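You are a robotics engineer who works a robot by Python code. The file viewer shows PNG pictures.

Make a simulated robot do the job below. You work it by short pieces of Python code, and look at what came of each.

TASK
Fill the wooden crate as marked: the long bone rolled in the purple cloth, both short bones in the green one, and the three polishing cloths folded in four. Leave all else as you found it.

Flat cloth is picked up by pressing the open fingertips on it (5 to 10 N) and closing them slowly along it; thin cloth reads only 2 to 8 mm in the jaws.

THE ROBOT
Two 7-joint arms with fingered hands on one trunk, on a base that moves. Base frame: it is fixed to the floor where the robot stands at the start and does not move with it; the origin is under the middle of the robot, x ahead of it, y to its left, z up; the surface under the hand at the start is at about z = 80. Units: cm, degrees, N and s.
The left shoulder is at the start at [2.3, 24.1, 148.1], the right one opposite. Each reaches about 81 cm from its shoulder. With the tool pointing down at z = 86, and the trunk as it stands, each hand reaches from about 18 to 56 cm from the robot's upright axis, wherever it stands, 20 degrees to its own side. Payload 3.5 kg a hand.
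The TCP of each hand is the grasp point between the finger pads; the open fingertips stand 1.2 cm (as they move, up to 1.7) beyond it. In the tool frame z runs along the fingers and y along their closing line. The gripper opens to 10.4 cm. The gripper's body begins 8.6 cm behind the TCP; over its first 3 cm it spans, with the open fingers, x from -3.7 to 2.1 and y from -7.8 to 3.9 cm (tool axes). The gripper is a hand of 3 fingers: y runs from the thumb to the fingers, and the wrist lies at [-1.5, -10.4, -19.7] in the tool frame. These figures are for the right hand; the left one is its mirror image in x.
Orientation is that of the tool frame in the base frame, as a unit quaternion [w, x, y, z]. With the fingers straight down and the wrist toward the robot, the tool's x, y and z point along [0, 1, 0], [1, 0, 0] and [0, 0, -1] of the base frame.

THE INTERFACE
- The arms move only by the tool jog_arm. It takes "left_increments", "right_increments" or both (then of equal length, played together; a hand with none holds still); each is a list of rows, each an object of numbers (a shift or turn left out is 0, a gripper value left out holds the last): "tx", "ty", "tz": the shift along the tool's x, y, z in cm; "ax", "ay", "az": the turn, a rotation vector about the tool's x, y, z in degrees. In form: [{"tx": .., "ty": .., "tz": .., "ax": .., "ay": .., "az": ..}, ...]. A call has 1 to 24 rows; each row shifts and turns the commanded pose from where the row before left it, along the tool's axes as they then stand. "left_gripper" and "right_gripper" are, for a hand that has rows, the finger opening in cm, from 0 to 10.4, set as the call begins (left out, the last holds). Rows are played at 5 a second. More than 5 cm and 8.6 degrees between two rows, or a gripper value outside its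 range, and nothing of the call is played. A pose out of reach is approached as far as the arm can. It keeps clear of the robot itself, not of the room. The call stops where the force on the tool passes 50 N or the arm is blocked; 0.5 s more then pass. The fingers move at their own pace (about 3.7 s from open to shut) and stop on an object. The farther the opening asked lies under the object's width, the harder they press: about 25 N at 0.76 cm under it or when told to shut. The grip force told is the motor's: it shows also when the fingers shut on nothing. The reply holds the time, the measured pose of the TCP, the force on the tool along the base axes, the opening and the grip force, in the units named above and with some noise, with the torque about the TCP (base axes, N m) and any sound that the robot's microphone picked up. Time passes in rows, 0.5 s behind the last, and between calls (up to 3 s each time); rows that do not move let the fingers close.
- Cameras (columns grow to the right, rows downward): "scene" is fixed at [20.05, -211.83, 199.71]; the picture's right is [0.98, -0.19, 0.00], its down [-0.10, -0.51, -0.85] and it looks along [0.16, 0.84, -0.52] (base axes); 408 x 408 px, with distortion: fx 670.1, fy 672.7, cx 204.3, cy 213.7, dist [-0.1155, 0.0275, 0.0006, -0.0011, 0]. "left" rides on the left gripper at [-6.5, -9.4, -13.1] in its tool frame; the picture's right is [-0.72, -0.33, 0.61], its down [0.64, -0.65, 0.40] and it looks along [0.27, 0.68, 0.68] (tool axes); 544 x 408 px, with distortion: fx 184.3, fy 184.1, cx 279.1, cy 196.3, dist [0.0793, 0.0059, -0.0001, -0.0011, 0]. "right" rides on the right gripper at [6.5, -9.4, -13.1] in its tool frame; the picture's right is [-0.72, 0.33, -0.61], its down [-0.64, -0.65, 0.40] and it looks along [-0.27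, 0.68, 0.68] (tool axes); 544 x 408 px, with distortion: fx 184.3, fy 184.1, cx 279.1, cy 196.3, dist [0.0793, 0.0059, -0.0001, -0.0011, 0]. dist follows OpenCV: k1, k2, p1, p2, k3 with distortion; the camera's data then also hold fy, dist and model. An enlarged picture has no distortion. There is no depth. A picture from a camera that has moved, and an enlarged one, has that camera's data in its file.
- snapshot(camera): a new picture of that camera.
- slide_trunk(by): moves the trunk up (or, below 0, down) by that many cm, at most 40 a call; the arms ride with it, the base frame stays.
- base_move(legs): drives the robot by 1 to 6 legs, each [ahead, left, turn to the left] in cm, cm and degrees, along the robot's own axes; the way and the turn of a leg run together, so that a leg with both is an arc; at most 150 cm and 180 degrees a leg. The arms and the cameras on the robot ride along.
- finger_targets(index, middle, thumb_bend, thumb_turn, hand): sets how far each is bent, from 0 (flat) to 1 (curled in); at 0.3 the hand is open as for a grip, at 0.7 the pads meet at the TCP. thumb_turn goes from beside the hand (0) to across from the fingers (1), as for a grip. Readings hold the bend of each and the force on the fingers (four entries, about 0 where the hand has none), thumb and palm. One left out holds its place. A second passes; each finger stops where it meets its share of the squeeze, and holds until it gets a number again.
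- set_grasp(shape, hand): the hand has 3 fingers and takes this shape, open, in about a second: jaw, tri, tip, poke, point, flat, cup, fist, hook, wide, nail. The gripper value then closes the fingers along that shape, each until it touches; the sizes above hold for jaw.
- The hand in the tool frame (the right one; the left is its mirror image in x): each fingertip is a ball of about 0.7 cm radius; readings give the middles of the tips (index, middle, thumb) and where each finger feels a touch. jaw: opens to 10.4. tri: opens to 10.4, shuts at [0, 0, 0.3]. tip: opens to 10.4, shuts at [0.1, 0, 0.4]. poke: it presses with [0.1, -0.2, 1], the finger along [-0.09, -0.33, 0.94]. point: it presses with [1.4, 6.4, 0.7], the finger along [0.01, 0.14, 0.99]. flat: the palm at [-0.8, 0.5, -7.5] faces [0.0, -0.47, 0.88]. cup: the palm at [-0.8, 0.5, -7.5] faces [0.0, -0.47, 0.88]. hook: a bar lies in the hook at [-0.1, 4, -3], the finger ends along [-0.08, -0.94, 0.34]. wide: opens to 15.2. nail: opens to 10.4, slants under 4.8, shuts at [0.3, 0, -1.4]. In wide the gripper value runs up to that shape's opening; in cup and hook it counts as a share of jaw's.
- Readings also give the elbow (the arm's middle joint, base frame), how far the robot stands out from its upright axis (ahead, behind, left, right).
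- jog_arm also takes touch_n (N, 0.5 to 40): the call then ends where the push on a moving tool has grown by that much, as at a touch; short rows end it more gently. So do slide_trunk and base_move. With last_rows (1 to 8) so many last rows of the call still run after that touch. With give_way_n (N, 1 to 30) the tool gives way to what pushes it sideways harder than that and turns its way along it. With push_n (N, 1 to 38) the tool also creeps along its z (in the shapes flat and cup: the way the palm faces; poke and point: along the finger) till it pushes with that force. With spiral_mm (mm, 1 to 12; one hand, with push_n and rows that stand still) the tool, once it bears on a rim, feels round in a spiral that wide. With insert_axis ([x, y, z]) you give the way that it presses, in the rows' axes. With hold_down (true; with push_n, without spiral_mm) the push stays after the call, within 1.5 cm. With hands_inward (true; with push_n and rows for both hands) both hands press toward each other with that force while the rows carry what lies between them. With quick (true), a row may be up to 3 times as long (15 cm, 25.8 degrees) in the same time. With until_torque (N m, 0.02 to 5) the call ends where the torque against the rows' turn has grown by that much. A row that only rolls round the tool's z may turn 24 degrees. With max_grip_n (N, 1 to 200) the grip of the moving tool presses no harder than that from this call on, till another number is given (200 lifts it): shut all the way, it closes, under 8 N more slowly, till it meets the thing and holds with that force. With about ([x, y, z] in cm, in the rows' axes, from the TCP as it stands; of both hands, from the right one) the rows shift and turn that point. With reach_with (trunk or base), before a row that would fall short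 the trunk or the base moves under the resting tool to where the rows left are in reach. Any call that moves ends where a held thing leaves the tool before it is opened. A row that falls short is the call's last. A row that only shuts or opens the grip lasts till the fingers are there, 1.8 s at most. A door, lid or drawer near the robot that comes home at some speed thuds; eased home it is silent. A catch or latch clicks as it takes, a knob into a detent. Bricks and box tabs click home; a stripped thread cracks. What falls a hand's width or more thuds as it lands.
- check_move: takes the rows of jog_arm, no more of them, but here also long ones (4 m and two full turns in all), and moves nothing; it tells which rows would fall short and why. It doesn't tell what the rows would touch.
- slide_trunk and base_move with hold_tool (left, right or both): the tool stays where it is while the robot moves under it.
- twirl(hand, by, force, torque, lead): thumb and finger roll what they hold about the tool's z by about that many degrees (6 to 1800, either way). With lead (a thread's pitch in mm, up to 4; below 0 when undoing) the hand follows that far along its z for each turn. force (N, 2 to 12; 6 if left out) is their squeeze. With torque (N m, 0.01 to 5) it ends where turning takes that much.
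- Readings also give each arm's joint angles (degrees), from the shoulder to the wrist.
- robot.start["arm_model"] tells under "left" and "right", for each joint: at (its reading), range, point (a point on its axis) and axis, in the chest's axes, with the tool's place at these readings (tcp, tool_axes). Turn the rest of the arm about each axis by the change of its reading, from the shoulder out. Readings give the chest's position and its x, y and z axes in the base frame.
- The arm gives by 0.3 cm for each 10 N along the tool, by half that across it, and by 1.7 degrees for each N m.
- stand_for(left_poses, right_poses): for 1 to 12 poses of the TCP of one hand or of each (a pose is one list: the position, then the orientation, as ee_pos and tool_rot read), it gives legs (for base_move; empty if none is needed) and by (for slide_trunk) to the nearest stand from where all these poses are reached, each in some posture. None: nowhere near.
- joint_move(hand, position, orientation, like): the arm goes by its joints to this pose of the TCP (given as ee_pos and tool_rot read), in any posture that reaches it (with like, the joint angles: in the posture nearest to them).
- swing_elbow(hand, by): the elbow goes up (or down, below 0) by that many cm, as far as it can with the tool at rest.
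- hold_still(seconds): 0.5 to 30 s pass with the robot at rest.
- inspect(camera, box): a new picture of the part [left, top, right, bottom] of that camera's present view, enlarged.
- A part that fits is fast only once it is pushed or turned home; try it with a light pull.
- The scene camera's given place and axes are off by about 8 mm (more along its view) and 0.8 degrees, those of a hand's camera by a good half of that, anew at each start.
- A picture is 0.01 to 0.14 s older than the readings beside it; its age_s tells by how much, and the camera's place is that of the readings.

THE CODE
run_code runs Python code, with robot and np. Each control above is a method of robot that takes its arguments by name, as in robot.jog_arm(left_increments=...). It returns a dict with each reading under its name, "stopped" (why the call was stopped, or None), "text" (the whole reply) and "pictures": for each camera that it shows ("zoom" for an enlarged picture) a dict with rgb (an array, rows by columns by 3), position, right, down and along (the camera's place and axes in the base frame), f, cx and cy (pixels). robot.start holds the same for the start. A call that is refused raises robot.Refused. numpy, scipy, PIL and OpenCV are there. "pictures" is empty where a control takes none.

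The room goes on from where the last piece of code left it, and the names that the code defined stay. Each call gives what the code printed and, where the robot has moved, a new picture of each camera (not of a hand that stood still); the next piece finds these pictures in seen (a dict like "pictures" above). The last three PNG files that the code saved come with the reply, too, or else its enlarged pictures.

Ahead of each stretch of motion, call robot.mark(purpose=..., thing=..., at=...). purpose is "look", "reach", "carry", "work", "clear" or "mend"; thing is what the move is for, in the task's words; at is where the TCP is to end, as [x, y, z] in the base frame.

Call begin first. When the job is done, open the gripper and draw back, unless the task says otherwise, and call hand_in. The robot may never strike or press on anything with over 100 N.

Request:
begin()

```text
The code runs in /workdir/runs/start0.
t: 0.0
left_ee_pos: [28.28, -2.33, 103.65]
left_tool_rot: [0.0, 0.707, 0.707, 0.0]
left_contact_force: [0.0, 0.0, 0.0]
left_torque: [0.0, 0.0, 0.0]
left_opening: 10.35
left_grasp_force: 0.0
left_shape: jaw
left_bend: [0.3, 0.3, 0.3, 0.97]
left_finger forces: [0.0, 0.1, 0.1, 0.0, 0.0, 0.1]
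left_fingertips: [[-0.59, 5.77, 0.3], [1.11, 5.9, 0.33], [-0.06, -5.84, 0.23]]
left_joint angles: [15.1, 8.7, -73.0, 109.0, -18.9, -93.8, 71.0]
left_elbow: [10.7, 25.9, 119.1]
right_ee_pos: [24.95, -35.78, 93.22]
right_tool_rot: [0.0, 0.706, 0.708, 0.0]
right_contact_force: [0.0, 0.0, 0.0]
right_torque: [0.0, 0.0, 0.0]
right_opening: 10.35
right_grasp_force: 0.0
right_shape: jaw
right_bend: [0.3, 0.3, 0.3, 0.97]
right_finger forces: [0.0, 0.0, 0.0, 0.0, 0.0, 0.0]
right_fingertips: [[0.63, 5.8, 0.31], [-1.11, 5.91, 0.35], [-0.01, -5.89, 0.22]]
right_joint angles: [-35.1, 35.2, -3.0, 106.0, 13.8, -31.0, 22.8]
right_elbow: [-9.7, -41.3, 126.4]
trunk travel left (down, up): [-57.6, 17.8]
robot x, y, heading: [-0.01, 0.05, -0.1]
stands out: [36.0, 24.0, 32.0, 48.0]
chest position: [0.29, -0.0, 148.16]
chest axes: [[1.0, 0.0, -0.0081], [0.0, 1.0, 0.0], [0.0081, 0.0, 1.0]]
at 0 s; pictures: scene, right, left
```

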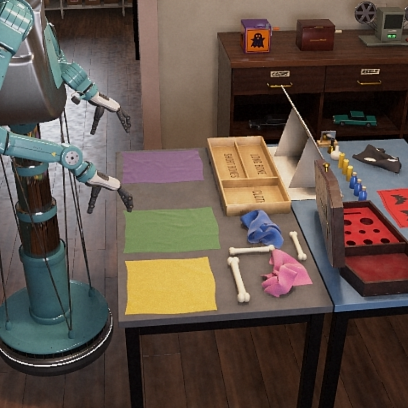

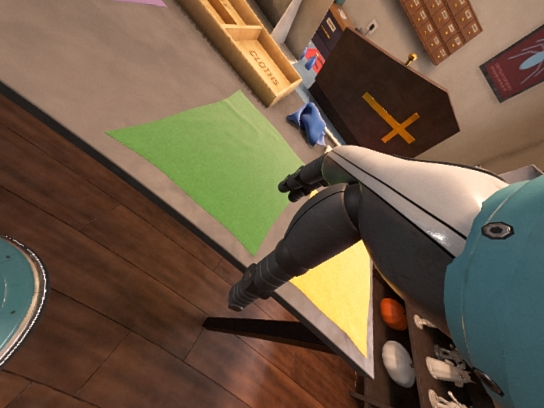

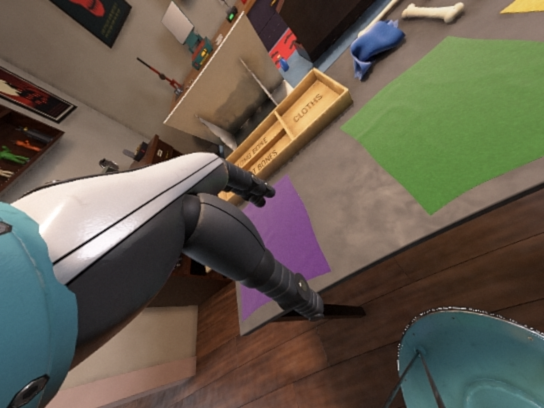

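```python
import numpy as np, cv2, json
from PIL import Image
print(robot.start.keys())
for k,v in robot.start['pictures'].items():
    print(k,{a:(b if a!='rgb' else b.shape) for a,b in v.items()})
print(robot.start['arm_model'])
r=robot.inspect(camera='scene',box=[105,125,345,335])
print(r['text'])
p=r['pictures']['zoom']; print({a:(b if a!='rgb' else b.shape) for a,b in p.items()})
r2=robot.inspect(camera='scene',box=[195,125,305,225])
r3=robot.inspect(camera='scene',box=[215,200,325,310])
```

```text
dict_keys(['stopped', 'text', 't', 'left_ee_pos', 'left_tool_rot', 'left_contact_force', 'left_torque', 'left_opening', 'left_grasp_force', 'left_shape', 'left_bend', 'left_finger forces', 'left_fingertips', 'left_joint angles', 'left_elbow', 'right_ee_pos', 'right_tool_rot', 'right_contact_force', 'right_torque', 'right_opening', 'right_grasp_force', 'right_shape', 'right_bend', 'right_finger forces', 'right_fingertips', 'right_joint angles', 'right_elbow', 'trunk travel left (down, up)', 'robot x, y, heading', 'stands out', 'chest position', 'chest axes', 'pictures', 'arm_model'])
scene {'position': array([  20.05, -211.83,  199.71]), 'right': array([ 0.9816, -0.1907,  0.    ]), 'down': array([-0.1   , -0.5149, -0.8514]), 'along': array([ 0.1624,  0.8358, -0.5245]), 'f': 670.1, 'cx': 204.3, 'cy': 213.7, 'fy': 672.7, 'dist': array([-0.1155,  0.0275,  0.0006, -0.0011,  0.    ]), 'model': 'radial', 'age_s': 0.041, 'rgb': (408, 408, 3)}
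right {'position': array([ 15.52, -29.45, 106.38]), 'right': array([ 0.326 , -0.7194,  0.6133]), 'down': array([-0.6514, -0.641 , -0.4058]), 'along': array([ 0.6852, -0.2672, -0.6776]), 'f': 184.3, 'cx': 279.1, 'cy': 196.3, 'fy': 184.1, 'dist': array([ 0.0793,  0.0059, -0.0001, -0.0011,  0.    ]), 'model': 'radial', 'age_s': 0.027, 'rgb': (408, 544, 3)}
left {'position': array([ 18.94,  -8.8 , 116.71]), 'right': array([-0.3254, -0.7187, -0.6145]), 'down': array([-0.6524,  0.6411, -0.4043]), 'along': array([ 0.6844,  0.2693, -0.6774]), 'f': 184.3, 'cx': 279.1, 'cy': 196.3, 'fy': 184.1, 'dist': array([ 0.0793,  0.0059, -0.0001, -0.0011,  0.    ]), 'model': 'radial', 'age_s': 0.027, 'rgb': (408, 544, 3)}
{'left': {'at': [15.1, 8.74, -73.05, 109.05, -18.91, -93.8, 70.97], 'range': [[-66.0, 170.0], [-23.0, 147.0], [-147.0, 147.0], [2.0, 144.0], [-164.0, 164.0], [-115.0, 115.0], [-172.0, 172.0]], 'point': [[2.0, 17.35, 0.0], [2.0, 24.05, 0.0], [4.33, 25.43, -8.63], [10.68, 25.92, -28.97], [13.62, 17.04, -29.39], [17.74, -0.82, -24.64], [21.09, -0.82, -29.01]], 'axis': [[0.0, -1.0, 0.0], [0.9655, 0.0, 0.2604], [-0.2574, -0.1519, 0.9543], [-0.912, -0.2882, -0.2919], [-0.2178, 0.9433, -0.2506], [-0.7502, -0.3261, -0.5752], [-0.6085, 0.0001, 0.7936]], 'slides': [False, False, False, False, False, False, False], 'tcp': [28.35, -2.33, -44.28], 'tool_axes': [[0.0001, 1.0, 0.0], [1.0, -0.0001, 0.0084], [0.0084, 0.0, -1.0]]}, 'right': {'at': [-35.06, 35.21, -3.03, 105.99, 13.77, -30.98, 22.8], 'range': [[-66.0, 170.0], [-23.0, 147.0], [-147.0, 147.0], [2.0, 144.0], [-164.0, 164.0], [-115.0, 115.0], [-172.0, 172.0]], 'point': [[2.0, -17.35, 0.0], [2.0, -24.05, 0.0], [-2.25, -29.27, -6.05], [-9.86, -41.32, -21.89], [-2.52, -41.09, -27.7], [14.48, -37.3, -35.1], [17.83, -37.3, -39.47]], 'axis':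 [[0.0, -1.0, 0.0], [-0.8185, 0.0, 0.5745], [-0.4694, -0.5765, -0.6688], [0.3739, -0.8159, 0.4409], [0.8982, 0.2003, -0.3912], [0.3082, -0.9216, 0.236], [0.6088, 0.0005, -0.7933]], 'slides': [False, False, False, False, False, False, False], 'tcp': [25.1, -35.78, -54.74], 'tool_axes': [[-0.0009, 1.0, 0.0], [1.0, 0.0009, 0.0088], [0.0088, 0.0, -1.0]]}}
1.69 times; it has an f, cx and cy of its own
{'position': array([  20.05, -211.83,  199.71]), 'right': array([ 0.9816, -0.1907,  0.    ]), 'down': array([-0.1   , -0.5149, -0.8514]), 'along': array([ 0.1624,  0.8358, -0.5245]), 'f': 1130.2, 'cx': 168.4, 'cy': 176.2, 'age_s': 0.041, 'rgb': (408, 408, 3)}
at 0 s; pictures: 002_zoom.png, 003_zoom.png, 004_zoom.png
```

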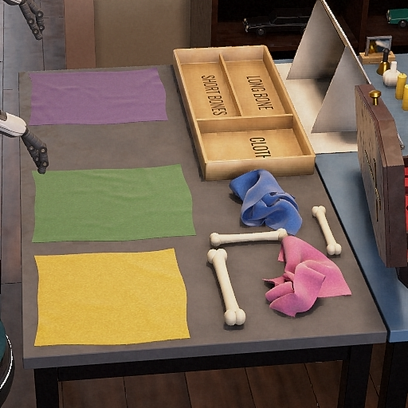

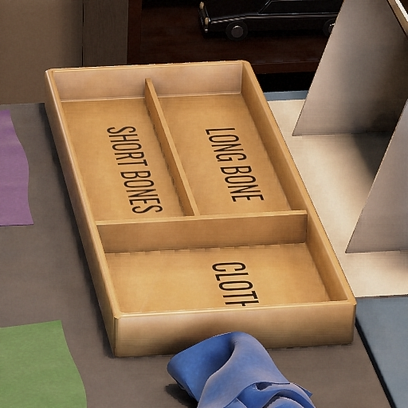

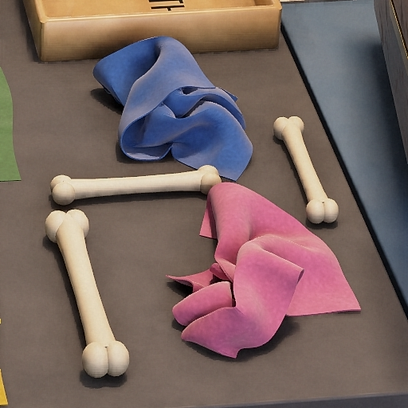

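```python
from scipy.spatial.transform import Rotation as Rot, Slerp
def proj(p,P):
    P=np.asarray(P,float); d=P-np.asarray(p['position'])
    x=d@np.asarray(p['right']); y=d@np.asarray(p['down']); z=d@np.asarray(p['along'])
    z=np.where(z>1e-3,z,1e-3)
    x=x/z;y=y/z
    if 'dist' in p:
        k1,k2,p1,p2,k3=p['dist']; r2=x*x+y*y; r2=np.minimum(r2,50)
        f=1+k1*r2+k2*r2**2+k3*r2**3
        x,y=x*f+2*p1*x*y+p2*(r2+2*x*x), y*f+p1*(r2+2*y*y)+2*p2*x*y
    return np.stack([p['f']*x+p['cx'],p.get('fy',p['f'])*y+p['cy']],-1)
def ray(p,uv):
    uv=np.asarray(uv,float).reshape(-1,2)
    x=(uv[:,0]-p['cx'])/p['f']; y=(uv[:,1]-p['cy'])/p.get('fy',p['f'])
    if 'dist' in p:
        k1,k2,p1,p2,k3=p['dist']; x0,y0=x.copy(),y.copy()
        for i in range(60):
            r2=x*x+y*y; f=1+k1*r2+k2*r2**2+k3*r2**3
            x=0.5*x+0.5*(x0-(2*p1*x*y+p2*(r2+2*x*x)))/f; y=0.5*y+0.5*(y0-(p1*(r2+2*y*y)+2*p2*x*y))/f
    d=x[:,None]*np.asarray(p['right'])+y[:,None]*np.asarray(p['down'])+np.asarray(p['along'])
    return d/np.linalg.norm(d,axis=1)[:,None]
def unproj(p,uv,z=80.0):
    d=ray(p,uv); o=np.asarray(p['position']); t=(z-o[2])/d[:,2]
    return o+d*t[:,None]
def tri(obs):
    A=np.zeros((3,3));b=np.zeros(3)
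    for p,uv in obs:
        d=ray(p,uv)[0];M=np.eye(3)-np.outer(d,d);A+=M;b+=M@np.asarray(p['position'])
    X=np.linalg.solve(A,b)
    return X,[np.round(proj(p,X)-np.array(uv),1) for p,uv in obs]
def topview(p,x0,x1,y0,y1,z=80.0,s=10,grid=5,name=None):
    # image: up = +x, left = +y
    W=int((y1-y0)*s);H=int((x1-x0)*s)
    Y,X=np.meshgrid(y1-np.arange(W)/s,x1-np.arange(H)/s)
    uv=proj(p,np.stack([X,Y,np.full_like(X,z)],-1)).astype(np.float32)
    im=cv2.remap(p['rgb'],uv[...,0],uv[...,1],cv2.INTER_CUBIC)
    if grid:
        ov=im.copy()
        for x in np.arange(np.ceil(x0/grid)*grid,x1,grid):
            v=int(round((x1-x)*s));cv2.line(ov,(0,v),(W,v),(255,255,255),1)
        for y in np.arange(np.ceil(y0/grid)*grid,y1,grid):
            u=int(round((y1-y)*s));cv2.line(ov,(u,0),(u,H),(255,255,255),1)
        im=cv2.addWeighted(ov,0.25,im,0.75,0)
        for x in np.arange(np.ceil(x0/grid)*grid,x1,grid):
            cv2.putText(im,'%g'%x,(1,int(round((x1-x)*s))+4),0,0.4,(0,255,255),1)
        for y in np.arange(np.ceil(y0/grid)*grid,y1,grid):
            cv2.putText(im,'%g'%y,(int(round((y1-y)*s))-10,10),0,0.4,(0,255,255),1)
    if name: Image.fromarray(im).save(name)
    return im
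S0=robot.start['pictures']
Z0=p; Zcrate=r2['pictures']['zoom']; Zb=r3['pictures']['zoom']
topview(Z0,15,95,-90,40,s=8,name='a.png')
topview(S0['left'],15,95,-90,40,s=8,name='b.png')
topview(S0['right'],15,95,-90,40,s=8,name='c.png')
```

```text
at 0 s; pictures: a.png, b.png, c.png
```

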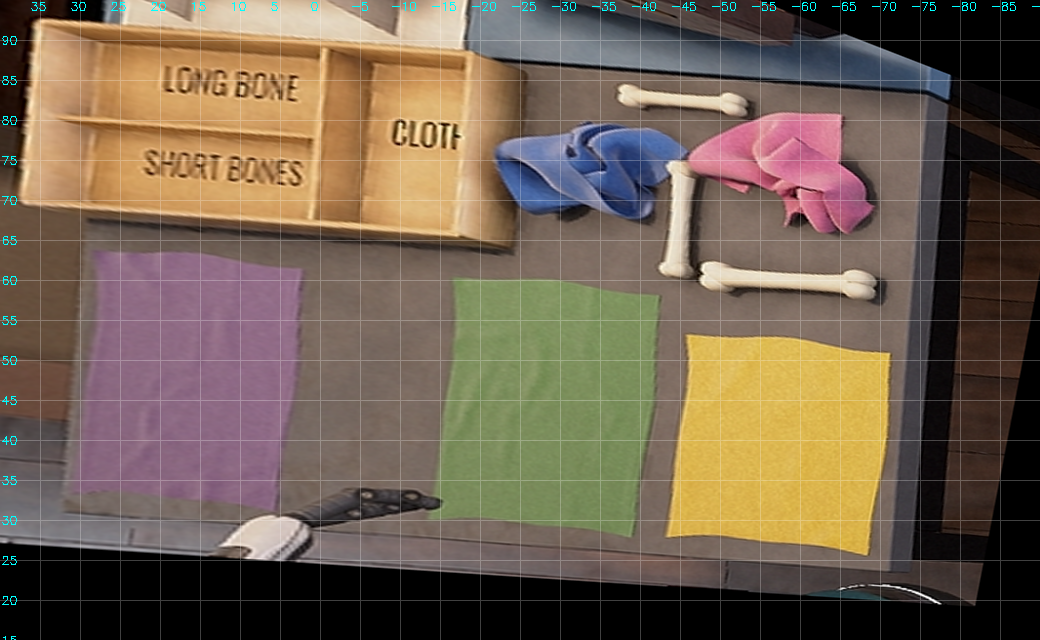

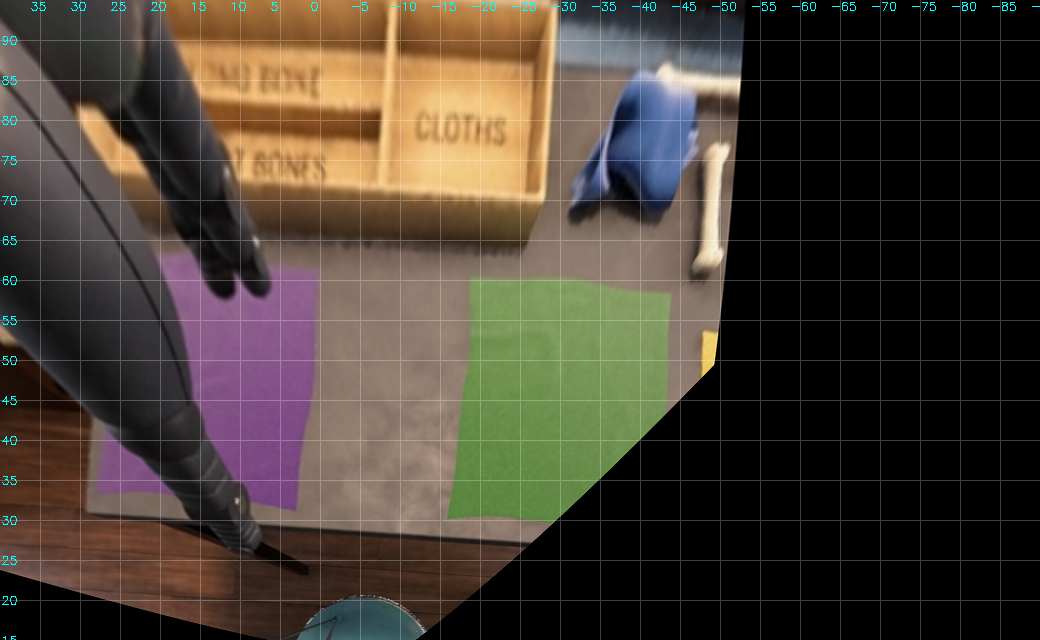

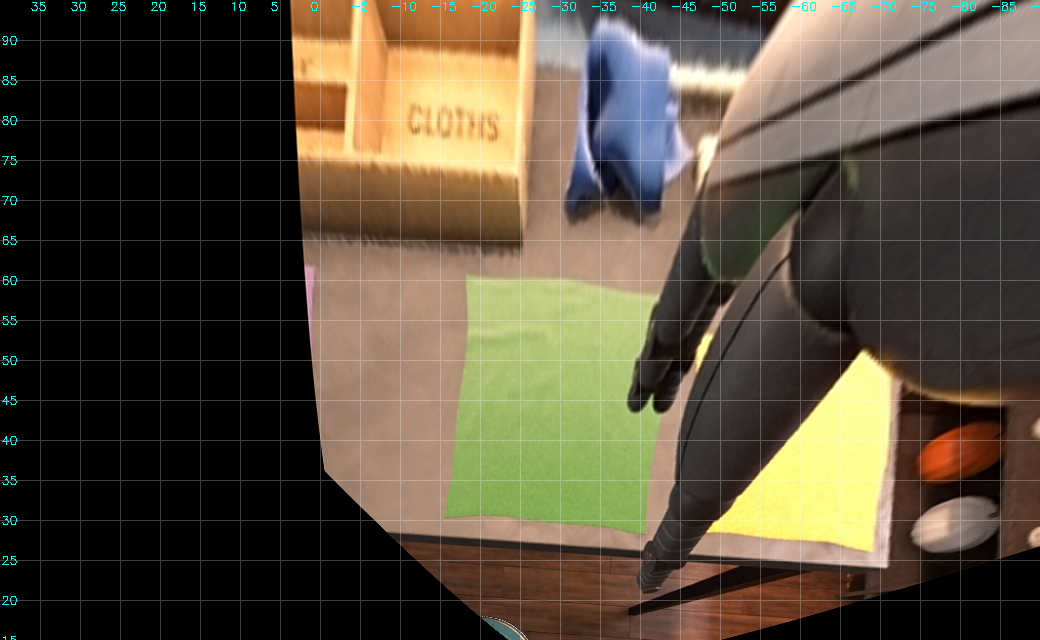

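```python
def zoom(cam,box):
    r=robot.inspect(camera=cam,box=[int(round(b)) for b in box]); return r['pictures']['zoom']
a=zoom('scene',[0,0,200,200]); b=zoom('scene',[0,180,228,408]); c=zoom('left',[200,40,400,200])
print(c['rgb'].shape)
qd=[0,0.7071,0.7071,0]
for P in ([82,10,84],[72,10,84],[76,-17,84],[82,-46,82],[60,-60,82],[33,15,81]):
    for h in ('left','right'):
        try:
            r=robot.stand_for(**{h+'_poses':[P+qd]})
            print(P,h,{k:v for k,v in r.items() if k not in('pictures',)})
        except Exception as e: print(P,h,e)
```

```text
(410, 544, 3)
[82, 10, 84] left {'stopped': None, 'text': 'legs: [[15.0, 0.0, 0.0], [0.0, 0.0, -15.0]]\nby: -30.0', 'legs': [[15.0, 0.0, 0.0], [0.0, 0.0, -15.0]], 'by': -30.0}
[82, 10, 84] right {'stopped': None, 'text': 'legs: [[7.5, 7.5, 0.0], [0.0, 0.0, 30.0]]\nby: -40.0', 'legs': [[7.5, 7.5, 0.0], [0.0, 0.0, 30.0]], 'by': -40.0}
[72, 10, 84] left {'stopped': None, 'text': 'legs: [[7.5, 0.0, 0.0]]\nby: -40.0', 'legs': [[7.5, 0.0, 0.0]], 'by': -40.0}
[72, 10, 84] right {'stopped': None, 'text': 'legs: [[7.5, 15.0, 0.0]]\nby: -40.0', 'legs': [[7.5, 15.0, 0.0]], 'by': -40.0}
[76, -17, 84] left {'stopped': None, 'text': 'legs: [[15.0, -15.0, 0.0], [0.0, 0.0, -15.0]]\nby: -30.0', 'legs': [[15.0, -15.0, 0.0], [0.0, 0.0, -15.0]], 'by': -30.0}
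[76, -17, 84] right {'stopped': None, 'text': 'legs: [[15.0, 0.0, 0.0]]\nby: -30.0', 'legs': [[15.0, 0.0, 0.0]], 'by': -30.0}
[82, -46, 82] left {'stopped': None, 'text': 'legs: [[15.0, -22.5, 0.0], [0.0, 0.0, -60.0]]\nby: -30.0', 'legs': [[15.0, -22.5, 0.0], [0.0, 0.0, -60.0]], 'by': -30.0}
[82, -46, 82] right {'stopped': None, 'text': 'legs: [[15.0, -22.5, 0.0], [0.0, 0.0, 15.0]]\nby: -30.0', 'legs': [[15.0, -22.5, 0.0], [0.0, 0.0, 15.0]], 'by': -30.0}
[60, -60, 82] left {'stopped': None, 'text': 'legs: [[7.5, -45.0, 0.0], [0.0, 0.0, -15.0]]\nby: -40.0', 'legs': [[7.5, -45.0, 0.0], [0.0, 0.0, -15.0]], 'by': -40.0}
[60, -60, 82] right {'stopped': None, 'text': 'legs: [[7.5, -7.5, 0.0]]\nby: -40.0', 'legs': [[7.5, -7.5, 0.0]], 'by': -40.0}
[33, 15, 81] left {'stopped': None, 'text': 'legs: []\nby: -10.0', 'legs': [], 'by': -10.0}
[33, 15, 81] right {'stopped': None, 'text': 'legs: []\nby: -30.0', 'legs': [], 'by': -30.0}
at 0 s; pictures: scene, 005_zoom.png, 006_zoom.png, 007_zoom.png
```

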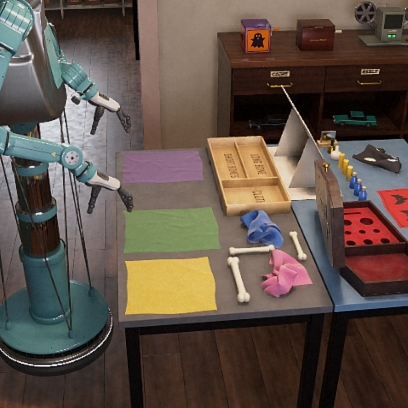

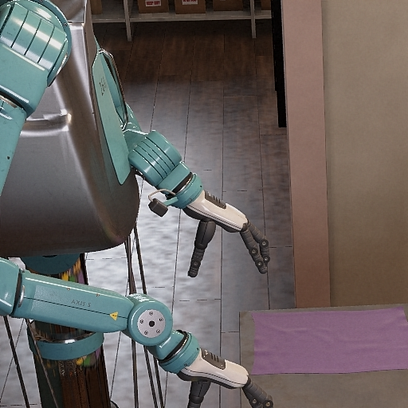

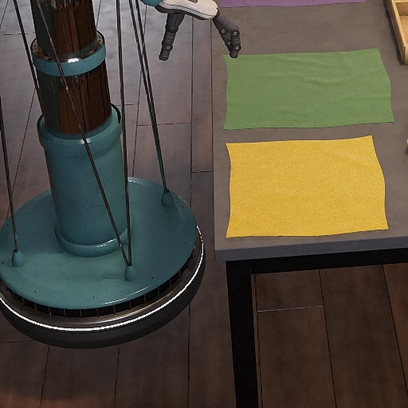

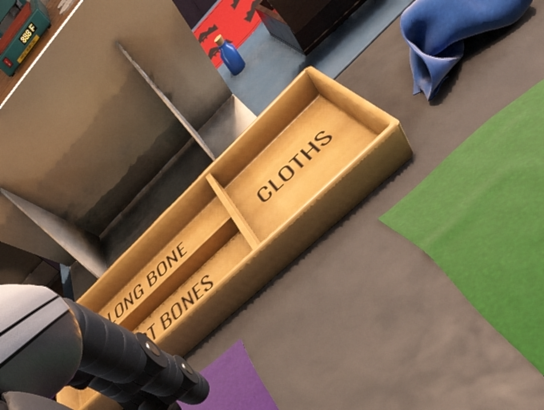

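```python
def zoomat(cam,P,half,base=None):
    base=base or robot.snapshot(camera=cam)['pictures'][cam]
    uv=proj(base,P); H,W=base['rgb'].shape[:2]
    hx=half*W/H; hy=half
    u=min(max(uv[0],hx),W-hx); v=min(max(uv[1],hy),H-hy)
    return zoom(cam,[u-hx,v-hy,u+hx,v+hy])
def crop(p,P,r=30,k=4):
    uv=proj(p,P); u,v=int(round(uv[0])),int(round(uv[1]))
    im=np.pad(p['rgb'],((200,200),(200,200),(0,0)))
    c=im[v+200-r:v+200+r,u+200-r:u+200+r]
    c=cv2.resize(c,None,fx=k,fy=k,interpolation=cv2.INTER_CUBIC)
    return c,(u-r,v-r)
feat={'g_nl':[30.3,-15.8,80],'g_nr':[28.3,-40.6,80],'g_fl':[60.4,-18.5,80],'g_fr':[58.2,-43.7,80],
'p_nr':[31.2,3,80],'p_fr':[61.5,0.2,80],'p_nl':[33.4,28,80],'y_nr':[26,-69,80],'y_fl':[53.4,-47.6,80]}
ZZ={}
vis={'left':['g_nl','g_fl','g_fr','p_nr','p_fr','p_nl','y_fl'],'right':['g_nl','g_nr','g_fl','p_fr','y_nr'],'scene':list(feat)}
for cam in vis:
    tiles=[]
    for n in vis[cam]:
        P=np.array(feat[n],float)
        if cam=='scene': P=P+[0,1.7,0]
        z=zoomat(cam,P,34,S0[cam]); 
        c,o=crop(z,P,r=45,k=3); ZZ[cam,n]=(z,o)
        c=c.copy()
        for t in range(0,270,30):
            cv2.line(c,(t,0),(t,5),(255,255,255),1);cv2.line(c,(0,t),(5,t),(255,255,255),1)
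        cv2.putText(c,n,(8,20),0,0.5,(255,255,255),1)
        tiles.append(c)
    while len(tiles)%3: tiles.append(np.zeros_like(tiles[0]))
    Image.fromarray(np.vstack([np.hstack(tiles[i:i+3]) for i in range(0,len(tiles),3)])).save(cam+'.png')
```

```text
at 0 s; pictures: left.png, right.png, scene.png
```

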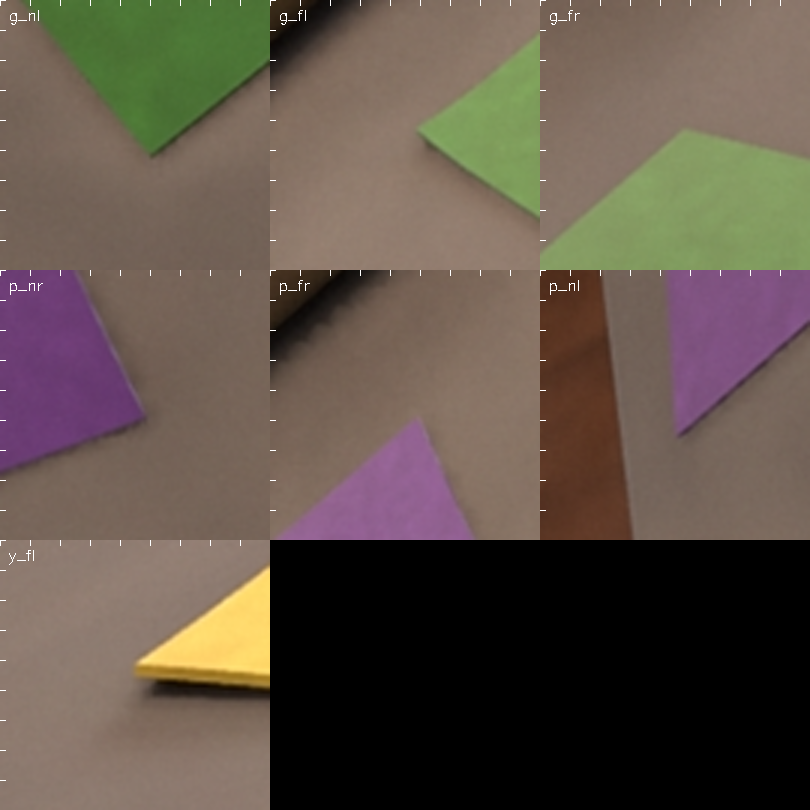

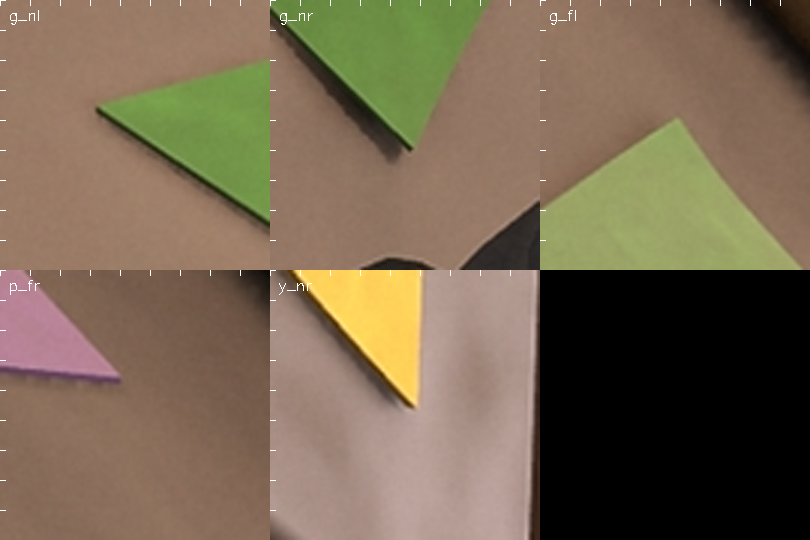

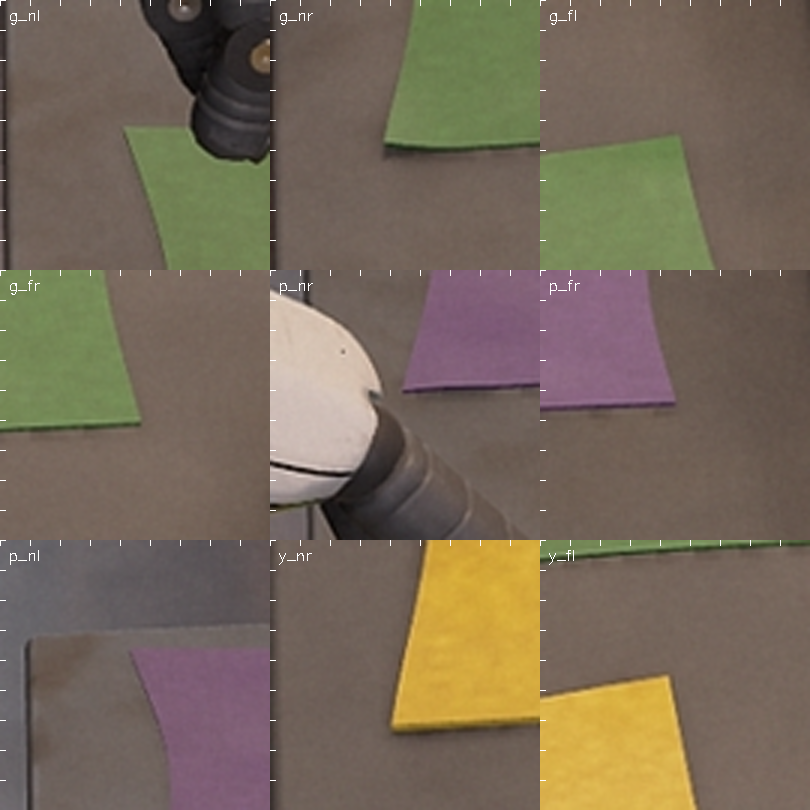

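```python
from scipy.optimize import least_squares
px={'left':[(151,155),(417-270,131),(685-540,129),(145,416-270),(419-270,418-270),(679-540,435-270),(135,664-540)],
'right':[(97,108),(413-270,148),(678-540,119),(120,377-270),(417-270,405-270)],
'scene':[(124,127),(385-270,143),(679-540,137),(140,422-270),(403-270,388-270),(675-540,401-270),(132,652-540),(392-270,724-540),(668-540,677-540)]}
OBS=[]  # cam,pic,name,uv
for cam in px:
    for n,(u,v) in zip(vis[cam],px[cam]):
        z,o=ZZ[cam,n]; OBS.append((cam,{k:w for k,w in z.items() if k!='rgb'},n,np.array([o[0]+(u+.5)/3-.5,o[1]+(v+.5)/3-.5])))
CAL={c:np.zeros(6) for c in('scene','left','right')}
def corr(p,cam,cal=None):
    c=(cal or CAL)[cam]; q=dict(p)
    Rm=np.stack([p['right'],p['down'],p['along']],1).astype(float)
    q['position']=np.asarray(p['position'])+Rm@c[:3]
    Rn=Rm@Rot.from_rotvec(np.radians(c[3:])).as_matrix()
    q['right'],q['down'],q['along']=Rn.T
    return q
def bundle(OBS,pts,zprior,known={}):
    names=sorted({o[2] for o in OBS}); cams=['scene','left','right']
    x0=np.concatenate([CAL[c] for c in cams]+[pts[n] for n in names])
    def f(x):
        cal={c:x[6*i:6*i+6] for i,c in enumerate(cams)}; P={n:x[18+3*i:21+3*i] for i,n in enumerate(names)}
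        r=[]
        for cam,p,n,uv in OBS:
            q=corr(p,cam,cal); d=np.linalg.norm(P[n]-q['position'])
            r+=list((proj(q,P[n])-uv)/q['f']*d/0.08)
        r+=list(cal['scene']/np.array([.6,.6,1.2,.6,.6,.6]))+list(cal['left']/.35)+list(cal['right']/.35)
        for n in names:
            if n in zprior: r.append((P[n][2]-zprior[n][0])/zprior[n][1])
            if n in known: r+=list((P[n]-known[n][0])/known[n][1])
        return np.array(r)
    s=least_squares(f,x0,loss='soft_l1')
    return {c:s.x[6*i:6*i+6] for i,c in enumerate(cams)},{n:s.x[18+3*i:21+3*i] for i,n in enumerate(names)},s
PTS={n:np.array(v,float) for n,v in feat.items()}
ZP={n:(80.3,0.25) for n in feat}
cal,P,s=bundle(OBS,PTS,ZP)
np.set_printoptions(precision=2,suppress=True,linewidth=160)
print(cal);print(P);print(s.fun)
CAL=cal;PTS.update(P)
Zc=corr(Zcrate,'scene');Zbb=corr(Zb,'scene')
print('crate top corners at z=85/86')
for z in (84.5,85,85.5,86): print(z,unproj(Zc,[(47,69),(248,62),(355,301),(113,315)],z)[:,:2].ravel())
print('bottom',unproj(Zc,[(353,343),(114,357)],80))
cl=corr(c if isinstance(c,dict) else zoom('left',[200,40,400,200]),'left')
for a_,b_ in (((113,315),(399,121)),((355,301),(309,67)),((114,357),(413,155)),((96,222),(262,246)),((306,211),(209,173))):
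    print(tri([(Zc,a_),(cl,b_)]))
topview(Zbb,50,92,-80,-22,z=81.3,s=16,name='a.png');
```

```text
{'scene': array([ 0.13, -0.1 ,  0.57, -0.19, -0.  , -0.36]), 'left': array([-0.05, -0.08, -0.09,  0.12, -0.12,  0.18]), 'right': array([ 0.07, -0.01, -0.14, -0.17,  0.12, -0.08])}
{'g_fl': array([ 60.17, -18.62,  80.33]), 'g_fr': array([ 58.08, -43.74,  80.2 ]), 'g_nl': array([ 30.13, -15.72,  80.24]), 'g_nr': array([ 28.06, -40.77,  80.32]), 'p_fr': array([61.14,  0.07, 80.28]), 'p_nl': array([33.24, 28.02, 80.28]), 'p_nr': array([31.11,  2.94, 80.35]), 'y_fl': array([ 53.2 , -47.41,  80.41]), 'y_nr': array([ 25.95, -69.51,  80.13])}
[ 0.08 -0.08  0.07  0.15 -0.02 -0.05 -0.07 -0.02 -0.33 -0.21  0.04  0.01  0.09  0.11 -0.08 -0.06  0.01 -0.06  0.1  -0.03 -0.04  0.08  0.07  0.03  0.08 -0.01
 -0.05  0.05  0.05 -0.02 -0.04 -0.05 -0.04  0.11 -0.18  0.14  0.01 -0.07  0.03 -0.12  0.17 -0.05  0.21 -0.16  0.47 -0.32 -0.   -0.6  -0.14 -0.23 -0.25  0.33
 -0.33  0.53  0.21 -0.03 -0.41 -0.5   0.34 -0.24  0.13 -0.4  -0.26  0.07 -0.06 -0.08  0.19  0.43 -0.68]
crate top corners at z=85/86
84.5 [ 67.6   26.07  89.38  23.95  85.82 -26.88  63.61 -25.35]
85 [ 67.39  25.04  89.08  22.93  85.54 -27.68  63.42 -26.16]
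85.5 [ 67.19  24.01  88.78  21.9   85.25 -28.48  63.24 -26.96]
86 [ 66.98  22.97  88.48  20.88  84.97 -29.28  63.05 -27.77]
bottom [[ 85.97 -26.89  80.  ]
 [ 63.81 -25.33  80.  ]]
(array([ 63.54, -25.65,  84.68]), [array([-0., -0.]), array([-0. , -0.1])])
(array([ 85.69, -27.11,  84.5 ]), [array([-0.6,  1.3]), array([-0.9, -0.7])])
(array([ 63.77, -25.57,  80.19]), [array([ 0.3, -0.4]), array([0.3, 0.1])])
(array([65.55, -8.33, 84.36]), [array([-1.2,  2.3]), array([-2. , -1.2])])
(array([86.2 , -9.51, 84.36]), [array([-0.3,  0.7]), array([-0.5, -0.3])])
at 0 s; pictures: a.png
```

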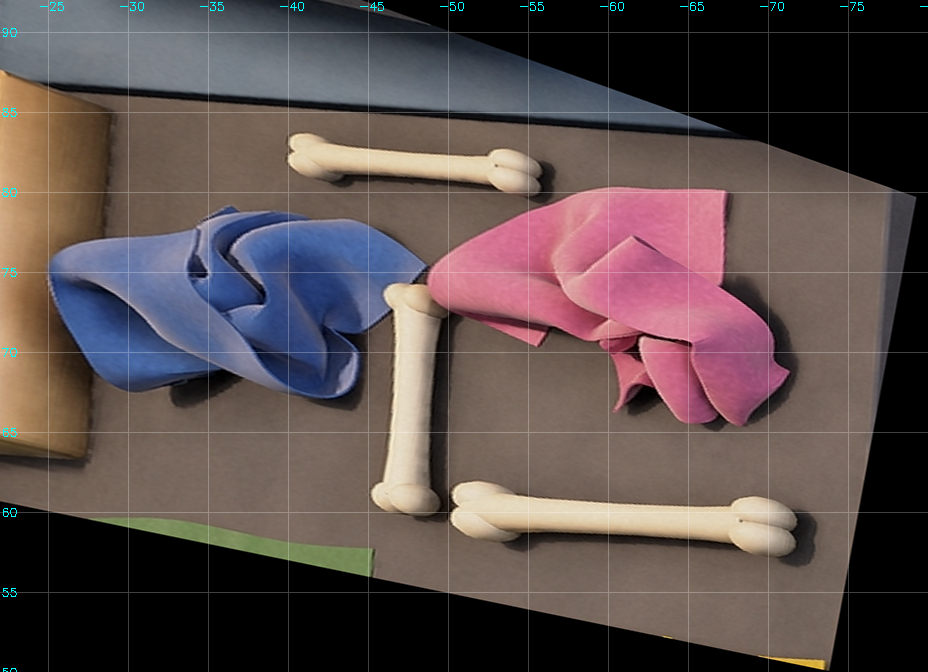

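```python
AM=robot.start['arm_model']
def fk(h,q,frames=False):
    m=AM[h]; R=np.eye(3); t=np.zeros(3); pts=[];axs=[]
    for i in range(7):
        a=np.array(m['axis'][i]);a/=np.linalg.norm(a); p=np.array(m['point'][i])
        pts.append(R@p+t); axs.append(R@a)
        Ri=Rot.from_rotvec(a*np.radians(q[i]-m['at'][i])).as_matrix()
        t=R@(p-Ri@p)+t; R=R@Ri
    P=R@np.array(m['tcp'])+t; T=R@np.array(m['tool_axes']).T
    return (P,T,np.array(pts),np.array(axs)) if frames else (P,T)
for h in AM:
    P,T,pts,axs=fk(h,[0,0,0,0,0,0,0],True); print(h,P,'\n',T,'\n',pts,'\n',axs)
    P,T,pts,axs=fk(h,AM[h]['at'],True); print('wrist in tool',(pts[5]-P)@T,(pts[6]-P)@T,axs[6]@T)
A=corr(a,'scene');B=corr(b,'scene')
def unproj_y(p,uv,y):
    d=ray(p,uv);o=np.asarray(p['position']);return o+d*((y-o[1])/d[:,1])[:,None]
for y in (-10,-5,0,5): print(y,unproj_y(A,[(139,200),(133,235),(120,250),(133,130),(80,254),(155,310),(139,250)],y)[:,[0,2]].ravel())
print('cable feet',unproj(B,[(167,203),(130,277),(18,263)],22))
print('table corners',unproj(B,[(216,250)],80),unproj(A,[(240,311)],80), unproj(corr(Z0,'scene'),[(19,71),(22,356),(392,335),(315,166)],80))
print('leg',unproj(B,[(228,262),(252,262)],77))
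```

```text
left [ -1.53  22.54 -80.05] 
 [[-0.   0.8 -0.6]
 [ 1.   0.  -0. ]
 [ 0.  -0.6 -0.8]] 
 [[  2.    17.35   0.  ]
 [  2.    24.05   0.  ]
 [  2.    24.06  -9.04]
 [  4.87  24.05 -30.16]
 [  2.    24.05 -39.08]
 [  2.    24.05 -58.01]
 [  2.    24.05 -63.52]] 
 [[ 0. -1.  0.]
 [ 1.  0. -0.]
 [ 0.  0.  1.]
 [ 0. -1.  0.]
 [ 0.  0.  1.]
 [ 0. -1.  0.]
 [ 0.  0.  1.]]
wrist in tool [  1.51 -10.45 -19.73] [  1.51  -7.13 -15.33] [ 0.  -0.6 -0.8]
right [ -1.54 -22.53 -80.05] 
 [[ 0.   0.8 -0.6]
 [ 1.   0.   0. ]
 [ 0.  -0.6 -0.8]] 
 [[  2.   -17.35   0.  ]
 [  2.   -24.05   0.  ]
 [  2.   -24.05  -9.05]
 [  4.87 -24.05 -30.16]
 [  2.   -24.05 -39.08]
 [  2.   -24.05 -58.  ]
 [  1.99 -24.05 -63.51]] 
 [[ 0. -1.  0.]
 [-1.  0.  0.]
 [-0.  0. -1.]
 [-0. -1. -0.]
 [-0.  0. -1.]
 [-0. -1. -0.]
 [-0.  0. -1.]]
wrist in tool [ -1.51 -10.45 -19.73] [ -1.51  -7.14 -15.33] [-0.   0.6  0.8]
-10 [ 15.03 120.3   13.51 114.53  11.22 112.13  15.29 131.55   4.99 111.93  15.65 101.13  14.17 111.9 ]
-5 [ 14.9  118.33  13.34 112.41  11.   109.96  15.17 129.86   4.61 109.76  15.53  98.69  14.02 109.72]
0 [ 14.77 116.36  13.17 110.3   10.78 107.79  15.04 128.18   4.23 107.58  15.42  96.25  13.87 107.55]
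5 [ 14.64 114.4   13.   108.19  10.55 105.62  14.92 126.49   3.85 105.41  15.3   93.8   13.72 105.37]
cable feet [[ 16.01  14.53  22.  ]
 [  6.8  -10.06  22.  ]
 [-17.66  -0.89  22.  ]]
table corners [[ 24.22 -72.1   80.  ]] [[31.24 29.82 80.  ]] [[ 31.19  30.14  80.  ]
 [ 23.84 -71.53  80.  ]
 [ 83.78 -77.31  80.  ]
 [ 87.12 -23.79  80.  ]]
leg [[ 25.91 -71.74  77.  ]
 [ 29.55 -72.41  77.  ]]
at 0 s; pictures: none, as the robot has not moved
```

```python
Zbg=corr(zoom('scene',[230,70,408,320]),'scene'); Zbg2=corr(zoom('right',[220,0,480,195]),'right'); Zbg3=corr(zoom('left',[140,0,400,195]),'left')
```

```text
at 0 s; pictures: 043_zoom.png, 044_zoom.png, 045_zoom.png
```

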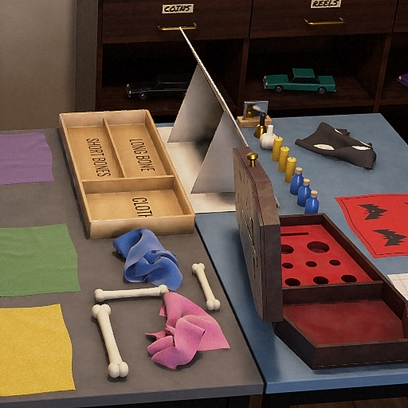

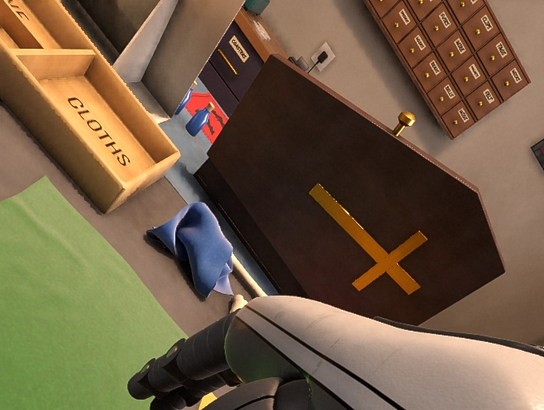

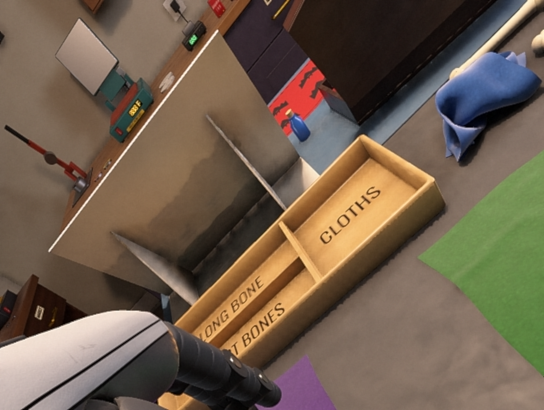

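```python
print('lid A',tri([(Zbg,(233,150)),(Zbg2,(272,54))]))
print('lid C',tri([(Zbg,(262,226)),(Zbg2,(505,271))]))
print('knob',tri([(Zbg,(252,157)),(Zbg2,(407,119))]))
print('lid D',tri([(Zbg,(238,228)),(Zbg2,(208,157))]))
print('board top',tri([(Zbg,(181,28)),(Zbg3,(48,251))]))
print('board top2',tri([(Zbg,(250,147)),(Zbg3,(218,31))]))
print('brace',tri([(Zbg,(188,192)),(Zbg2,(113,68))]))
# bones from scene zoom
for n,a_,b_,z in (('long',(67,225),(105,359),81.1),('s1',(62,190),(210,180),80.9),('s2',(289,128),(322,211),80.9)):
    E=unproj(Zbb,[a_,b_],z); d=E[1]-E[0]; print(n,E.ravel(),E.mean(0),np.linalg.norm(d),np.degrees(np.arctan2(d[1],d[0])))
Zbone=corr(zoom('scene',[220,240,288,308]),'scene')
Zl=corr(zoom('left',[340,0,476,102]),'left')
```

```text
lid A (array([ 92.42, -27.67,  99.61]), [array([-0. , -0.8]), array([-0.5,  1.5])])
lid C (array([ 82.44, -69.33, 107.51]), [array([-0.1,  0.3]), array([ 0.3, -0.5])])
knob (array([ 89.08, -45.92, 107.57]), [array([-0. ,  0.1]), array([ 0.1, -0.2])])
lid D (array([ 94.05, -30.99,  83.91]), [array([ 0.7, -4.5]), array([-2.1,  6.2])])
board top (array([ 95.79,  22.08, 106.44]), [array([-0.1, -0.8]), array([1.2, 0.3])])
board top2 (array([ 98.18, -22.57, 101.73]), [array([  2.7, -20.6]), array([27. , 15.5])])
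brace (array([ 88.94, -12.4 ,  82.88]), [array([ 0.4, -5.3]), array([-1.7,  9.8])])
long [ 60.18 -52.05  81.1   59.15 -69.46  81.1 ] [ 59.66 -60.76  81.1 ] 17.433299802677983 -93.39800380413602
s1 [ 60.95 -46.85  80.9   73.53 -47.66  80.9 ] [ 67.24 -47.25  80.9 ] 12.609448166244642 -3.7051499404028907
s2 [ 82.45 -41.25  80.9   81.43 -53.66  80.9 ] [ 81.94 -47.46  80.9 ] 12.451457776769546 -94.68279108091612
at 0 s; pictures: 046_zoom.png, 047_zoom.png
```

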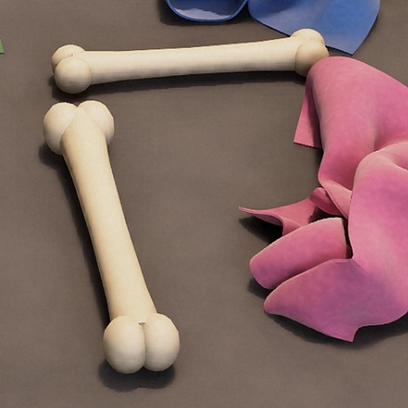

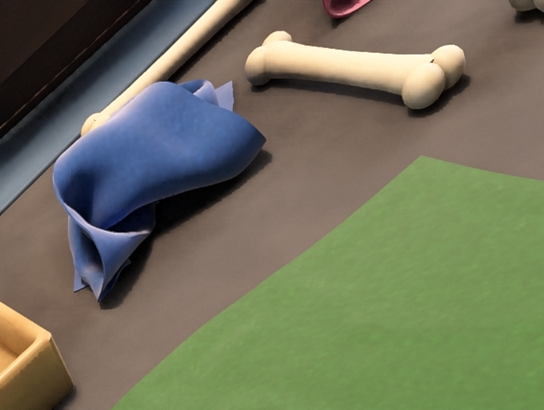

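```python
from scipy.interpolate import PchipInterpolator, CubicSpline
TH=-4.0
RT=Rot.from_euler('z',TH,degrees=True).as_matrix()
def W(u,v=None,z=None):
    p=np.array(u if v is None else [u,v,z],float); return p@RT.T
def T(p): return np.asarray(p,float)@RT
RD=np.array([[0,1,0],[1,0,0],[0,0,-1.]])
def ori(yaw=0,tilt=0,lean=0):
    # yaw about vertical (table frame); tilt>0: fingers point forward (hand back); lean>0: fingers point to the left
    return RT@Rot.from_euler('z',yaw,degrees=True).as_matrix()@Rot.from_euler('y',-tilt,degrees=True).as_matrix()@Rot.from_euler('x',lean,degrees=True).as_matrix()@RD
def q2R(q): return Rot.from_quat([q[1],q[2],q[3],q[0]]).as_matrix()
def R2q(R): q=Rot.from_matrix(R).as_quat(); return [float(q[3]),float(q[0]),float(q[1]),float(q[2])]
ST={k:v for k,v in robot.start.items()}
LOG=[]
def upd(r):
    for k,v in r.items():
        if k not in('pictures',): ST[k]=v
    LOG.append({k:v for k,v in r.items() if k!='pictures'})
    if r.get('pictures'):
        for c,p in r['pictures'].items(): LAST[c]=p
    return r
LAST=dict(S0)
def pose(h): return np.array(ST[h+'_ee_pos'],float),q2R(ST[h+'_tool_rot'])
def yt(R):
    M=RT.T@R@RD.T; e=Rot.from_matrix(M).as_euler('ZYX',degrees=True); return np.array([e[0],-e[1],e[2]])
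def tips(h):
    p,R=pose(h); return T(p+np.array(ST[h+'_fingertips'])@R.T)
def show(hs=('left','right')):
    b=ST['robot x, y, heading']; print('t',ST['t'],'stopped',ST.get('stopped'),'base',T([b[0],b[1],0])[:2],round(b[2]-TH,1),'chest z',ST['chest position'][2])
    for h in hs:
        p,R=pose(h); print(h,T(p),'ypr',yt(R).round(1),'F',T(ST[h+'_contact_force']),'open',ST[h+'_opening'],'grip',ST[h+'_grasp_force'],'q',np.round(ST[h+'_joint angles']),'elb',T(ST[h+'_elbow']).round(0))
def curve(p0,R0,wps):
    P=np.array([p0]+[W(w[0]) for w in wps]); Rs=[R0]
    for w in wps: Rs.append(w[1] if w[1] is not None else Rs[-1])
    RR=Rot.from_matrix(np.array(Rs))
    dp=np.linalg.norm(np.diff(P,axis=0),axis=1); da=np.degrees((RR[:-1].inv()*RR[1:]).magnitude())
    return P,RR,np.maximum(np.maximum(dp,da*0.58),1e-3)
def plan(paths,speed=18,ramp=0.5,n=None,start=None):
    C={h:curve(*(start[h] if start else pose(h)),w) for h,w in paths.items()}
    same=len({len(c[2]) for c in C.values()})==1
    if same: dd=np.max([c[2] for c in C.values()],0); C={h:(c[0],c[1],dd) for h,c in C.items()}
    L=max(c[2].sum() for c in C.values())
    N=n or max(2,int(np.ceil((L/speed+ramp)*5)))
    while True:
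        k=max(ramp*5,1e-3); i=np.arange(N)+.5; v=np.minimum(1,np.minimum(i/k,(N-i)/k)); s=np.concatenate([[0],np.cumsum(v)]); s/=s[-1]
        out={};ok=True
        for h,(P,RR,d) in C.items():
            t=np.concatenate([[0],np.cumsum(d)]);t/=t[-1]
            Ps=PchipInterpolator(t,P)(s); Rs=Slerp(t,RR)(np.clip(s,0,1)).as_matrix(); out[h]=(Ps,Rs)
            dp=np.linalg.norm(np.diff(Ps,axis=0),axis=1); r=Rot.from_matrix(Rs); da=np.degrees((r[:-1].inv()*r[1:]).magnitude())
            if dp.max()>4.9 or da.max()>8.4: ok=False
        if ok: return out
        N+=1
def rows_of(Ps,Rs):
    rows=[]
    for i in range(len(Ps)-1):
        t=Rs[i].T@(Ps[i+1]-Ps[i]); a=np.degrees(Rot.from_matrix(Rs[i].T@Rs[i+1]).as_rotvec())
        rows.append(dict(zip(('tx','ty','tz','ax','ay','az'),[round(float(x),4) for x in list(t)+list(a)])))
    return rows
def check(paths,**k):
    pl=plan(paths,**k); a={h+'_increments':rows_of(*v) for h,v in pl.items()}
    n=len(next(iter(a.values())))
    if n>24:
        idx=np.unique(np.linspace(0,n,25).round().astype(int)); a={h+'_increments':rows_of(v[0][idx],v[1][idx]) for h,v in pl.items()}
    r=robot.check_move(**a); print(n,'rows:',r['text']); return r
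def go(paths,grip={},speed=18,ramp=0.5,n=None,still=0,quiet=False,**kw):
    pl=plan(paths,speed,ramp,n); rows={h:rows_of(*v)+[{}]*still for h,v in pl.items()}
    N=len(next(iter(rows.values()))); parts=int(np.ceil(N/24)); idx=np.linspace(0,N,parts+1).round().astype(int)
    for j in range(parts):
        a={h+'_increments':r[idx[j]:idx[j+1]] for h,r in rows.items()}
        if j==0: a.update({h+'_gripper':float(g) for h,g in grip.items()})
        r=upd(robot.jog_arm(**a,**kw))
        if r['stopped']: break
    if not quiet: show(list(paths))
    return r
def stay(hs,n,grip={},**kw):
    a={h+'_increments':[{'tz':0.0}]*n for h in hs}; a.update({h+'_gripper':float(g) for h,g in grip.items()})
    r=upd(robot.jog_arm(**a,**kw)); show(hs); return r
def mark(purpose,thing,at): robot.mark(purpose=purpose,thing=thing,at=[round(float(x),1) for x in W(at)])
def base_to(u,v,hd=0,**kw):
    b=ST['robot x, y, heading']; d=W(u,v,0)[:2]-np.array(b[:2]); a=np.radians(b[2]); dh=hd+TH-b[2]
    # a leg runs along the robot's own axes as they turn (an arc)
    am=a+np.radians(dh)/2; k=1 if abs(dh)<1e-3 else (np.radians(dh)/2)/np.sin(np.radians(dh)/2)
    leg=[float(k*(d[0]*np.cos(am)+d[1]*np.sin(am))),float(k*(-d[0]*np.sin(am)+d[1]*np.cos(am))),float(dh)]
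    r=upd(robot.base_move(legs=[leg],**kw)); show(); return r
def ik(h,P,R,base,q0,elb=None):
    # P table frame, R base frame, base=(u,v,hd,chest z)
    Rb=Rot.from_euler('z',base[2]+TH,degrees=True).as_matrix(); c=W(base[0],base[1],base[3])+Rb@[0.3,0,0]
    Pc=Rb.T@(W(P)-c);Rc=Rb.T@R; rg=np.array(AM[h]['range']); q0=np.clip(q0,rg[:,0]+2.1,rg[:,1]-2.1)
    def f(q):
        p,Tm=fk(h,q); return np.concatenate([p-Pc,np.degrees(Rot.from_matrix(Rc.T@Tm).as_rotvec())*0.3,(q-q0)*0.002])
    s=least_squares(f,q0,bounds=(rg[:,0]+2,rg[:,1]-2)); p,Tm,pts,ax=fk(h,s.x,True)
    return s.x,np.linalg.norm(s.fun[:6]),T(pts[[3,5]]@Rb.T+c)
def tv(p,u0,u1,v0,v1,z=80.3,s=10,grid=5,name=None):
    q=dict(p)
    for k in('position','right','down','along'): q[k]=T(p[k])
    return topview(q,u0,u1,v0,v1,z,s,grid,name)
for n,P_ in PTS.items(): print(n,T(P_))
print('long',T([59.66,-60.76,81.1]),'s1',T([67.24,-47.25,80.9]),'s2',T([81.94,-47.46,80.9]))
qn=np.array([20,20,0,80,0,-30,0.])
for h,P_,R_,b_ in (('right',[63.8,-56.5,81.6],ori(0,0),(6,-22,0,124)),('right',[40,17.5,82],ori(0,0),(-2,14,0,124)),('right',[33.5,8,81.5],ori(12,0),(-2,17,0,124)),
   ('left',[33.5,27,81.5],ori(-12,0),(-2,17,0,124)),('right',[81.5,13,83],ori(0,15),(11,22,25,124)),('left',[81.5,13,83],ori(0,15),(11,0,-20,124)),('right',[85,-41.6,81.6],ori(0,20),(11,-25,30,124))):
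    print(h,P_,ik(h,P_,R_,b_,qn))
```

```text
g_nl [ 31.16 -13.58  80.24]
g_nr [ 30.84 -38.71  80.32]
g_fl [ 61.32 -14.38  80.33]
g_fr [ 60.99 -39.59  80.2 ]
p_nr [30.82  5.11 80.35]
p_fr [60.99  4.33 80.28]
p_nl [31.2  30.27 80.28]
y_nr [ 30.74 -67.53  80.13]
y_fl [ 56.38 -43.59  80.41]
long [ 63.75 -56.45  81.1 ] s1 [ 70.37 -42.44  80.9 ] s2 [ 85.05 -41.63  80.9 ]
right [63.8, -56.5, 81.6] (array([ 30.82,  16.56,  -1.41,  65.8 ,  18.84, -60.32,  -6.31]), np.float64(0.0008710136113251972), array([[ 25.59, -54.58, 100.62],
       [ 53.35, -58.01, 101.33]]))
right [40, 17.5, 82] (array([  6.22, -21.  , -29.74,  90.16, -32.99, -73.17,  28.86]), np.float64(0.0015628483294409334), array([[  5.77,   2.09,  96.78],
       [ 29.55,  15.99, 101.73]]))
right [33.5, 8, 81.5] (array([ -8.47,  -0.85, -22.83, 118.83,  -9.91, -74.68,   8.61]), np.float64(0.0010820291598986186), array([[ -1.52,  -5.49,  93.8 ],
       [ 23.6 ,   4.35, 101.23]]))
left [33.5, 27, 81.5] (array([ -8.62,   0.66, -21.87, 119.61,  -8.22, -74.72,   8.42]), np.float64(0.0010653427622431843), array([[ -1.59,  40.33,  93.77],
       [ 23.6 ,  30.65, 101.23]]))
right [81.5, 13, 83] (array([ 26.42,   6.59,   8.25,  70.62, -13.77, -47.78,  20.22]), np.float64(0.0009246153373387354), array([[39.25,  4.37, 98.47],
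       [66.3 , 11.49, 99.36]]))
left [81.5, 13, 83] (array([ 29.13,   7.57,   5.75,  66.18,  -9.17, -45.29,  16.45]), np.float64(0.0008033787000459654), array([[38.85, 19.99, 99.31],
       [66.3 , 14.51, 99.35]]))
right [85, -41.6, 81.6] (array([ 20.39,  17.35,  16.39,  67.72,  -2.61, -36.41,  14.81]), np.float64(0.00048608514710291126), array([[ 40.75, -46.88,  98.2 ],
       [ 68.43, -43.11,  96.57]]))
at 0 s; pictures: none, as the robot has not moved
```

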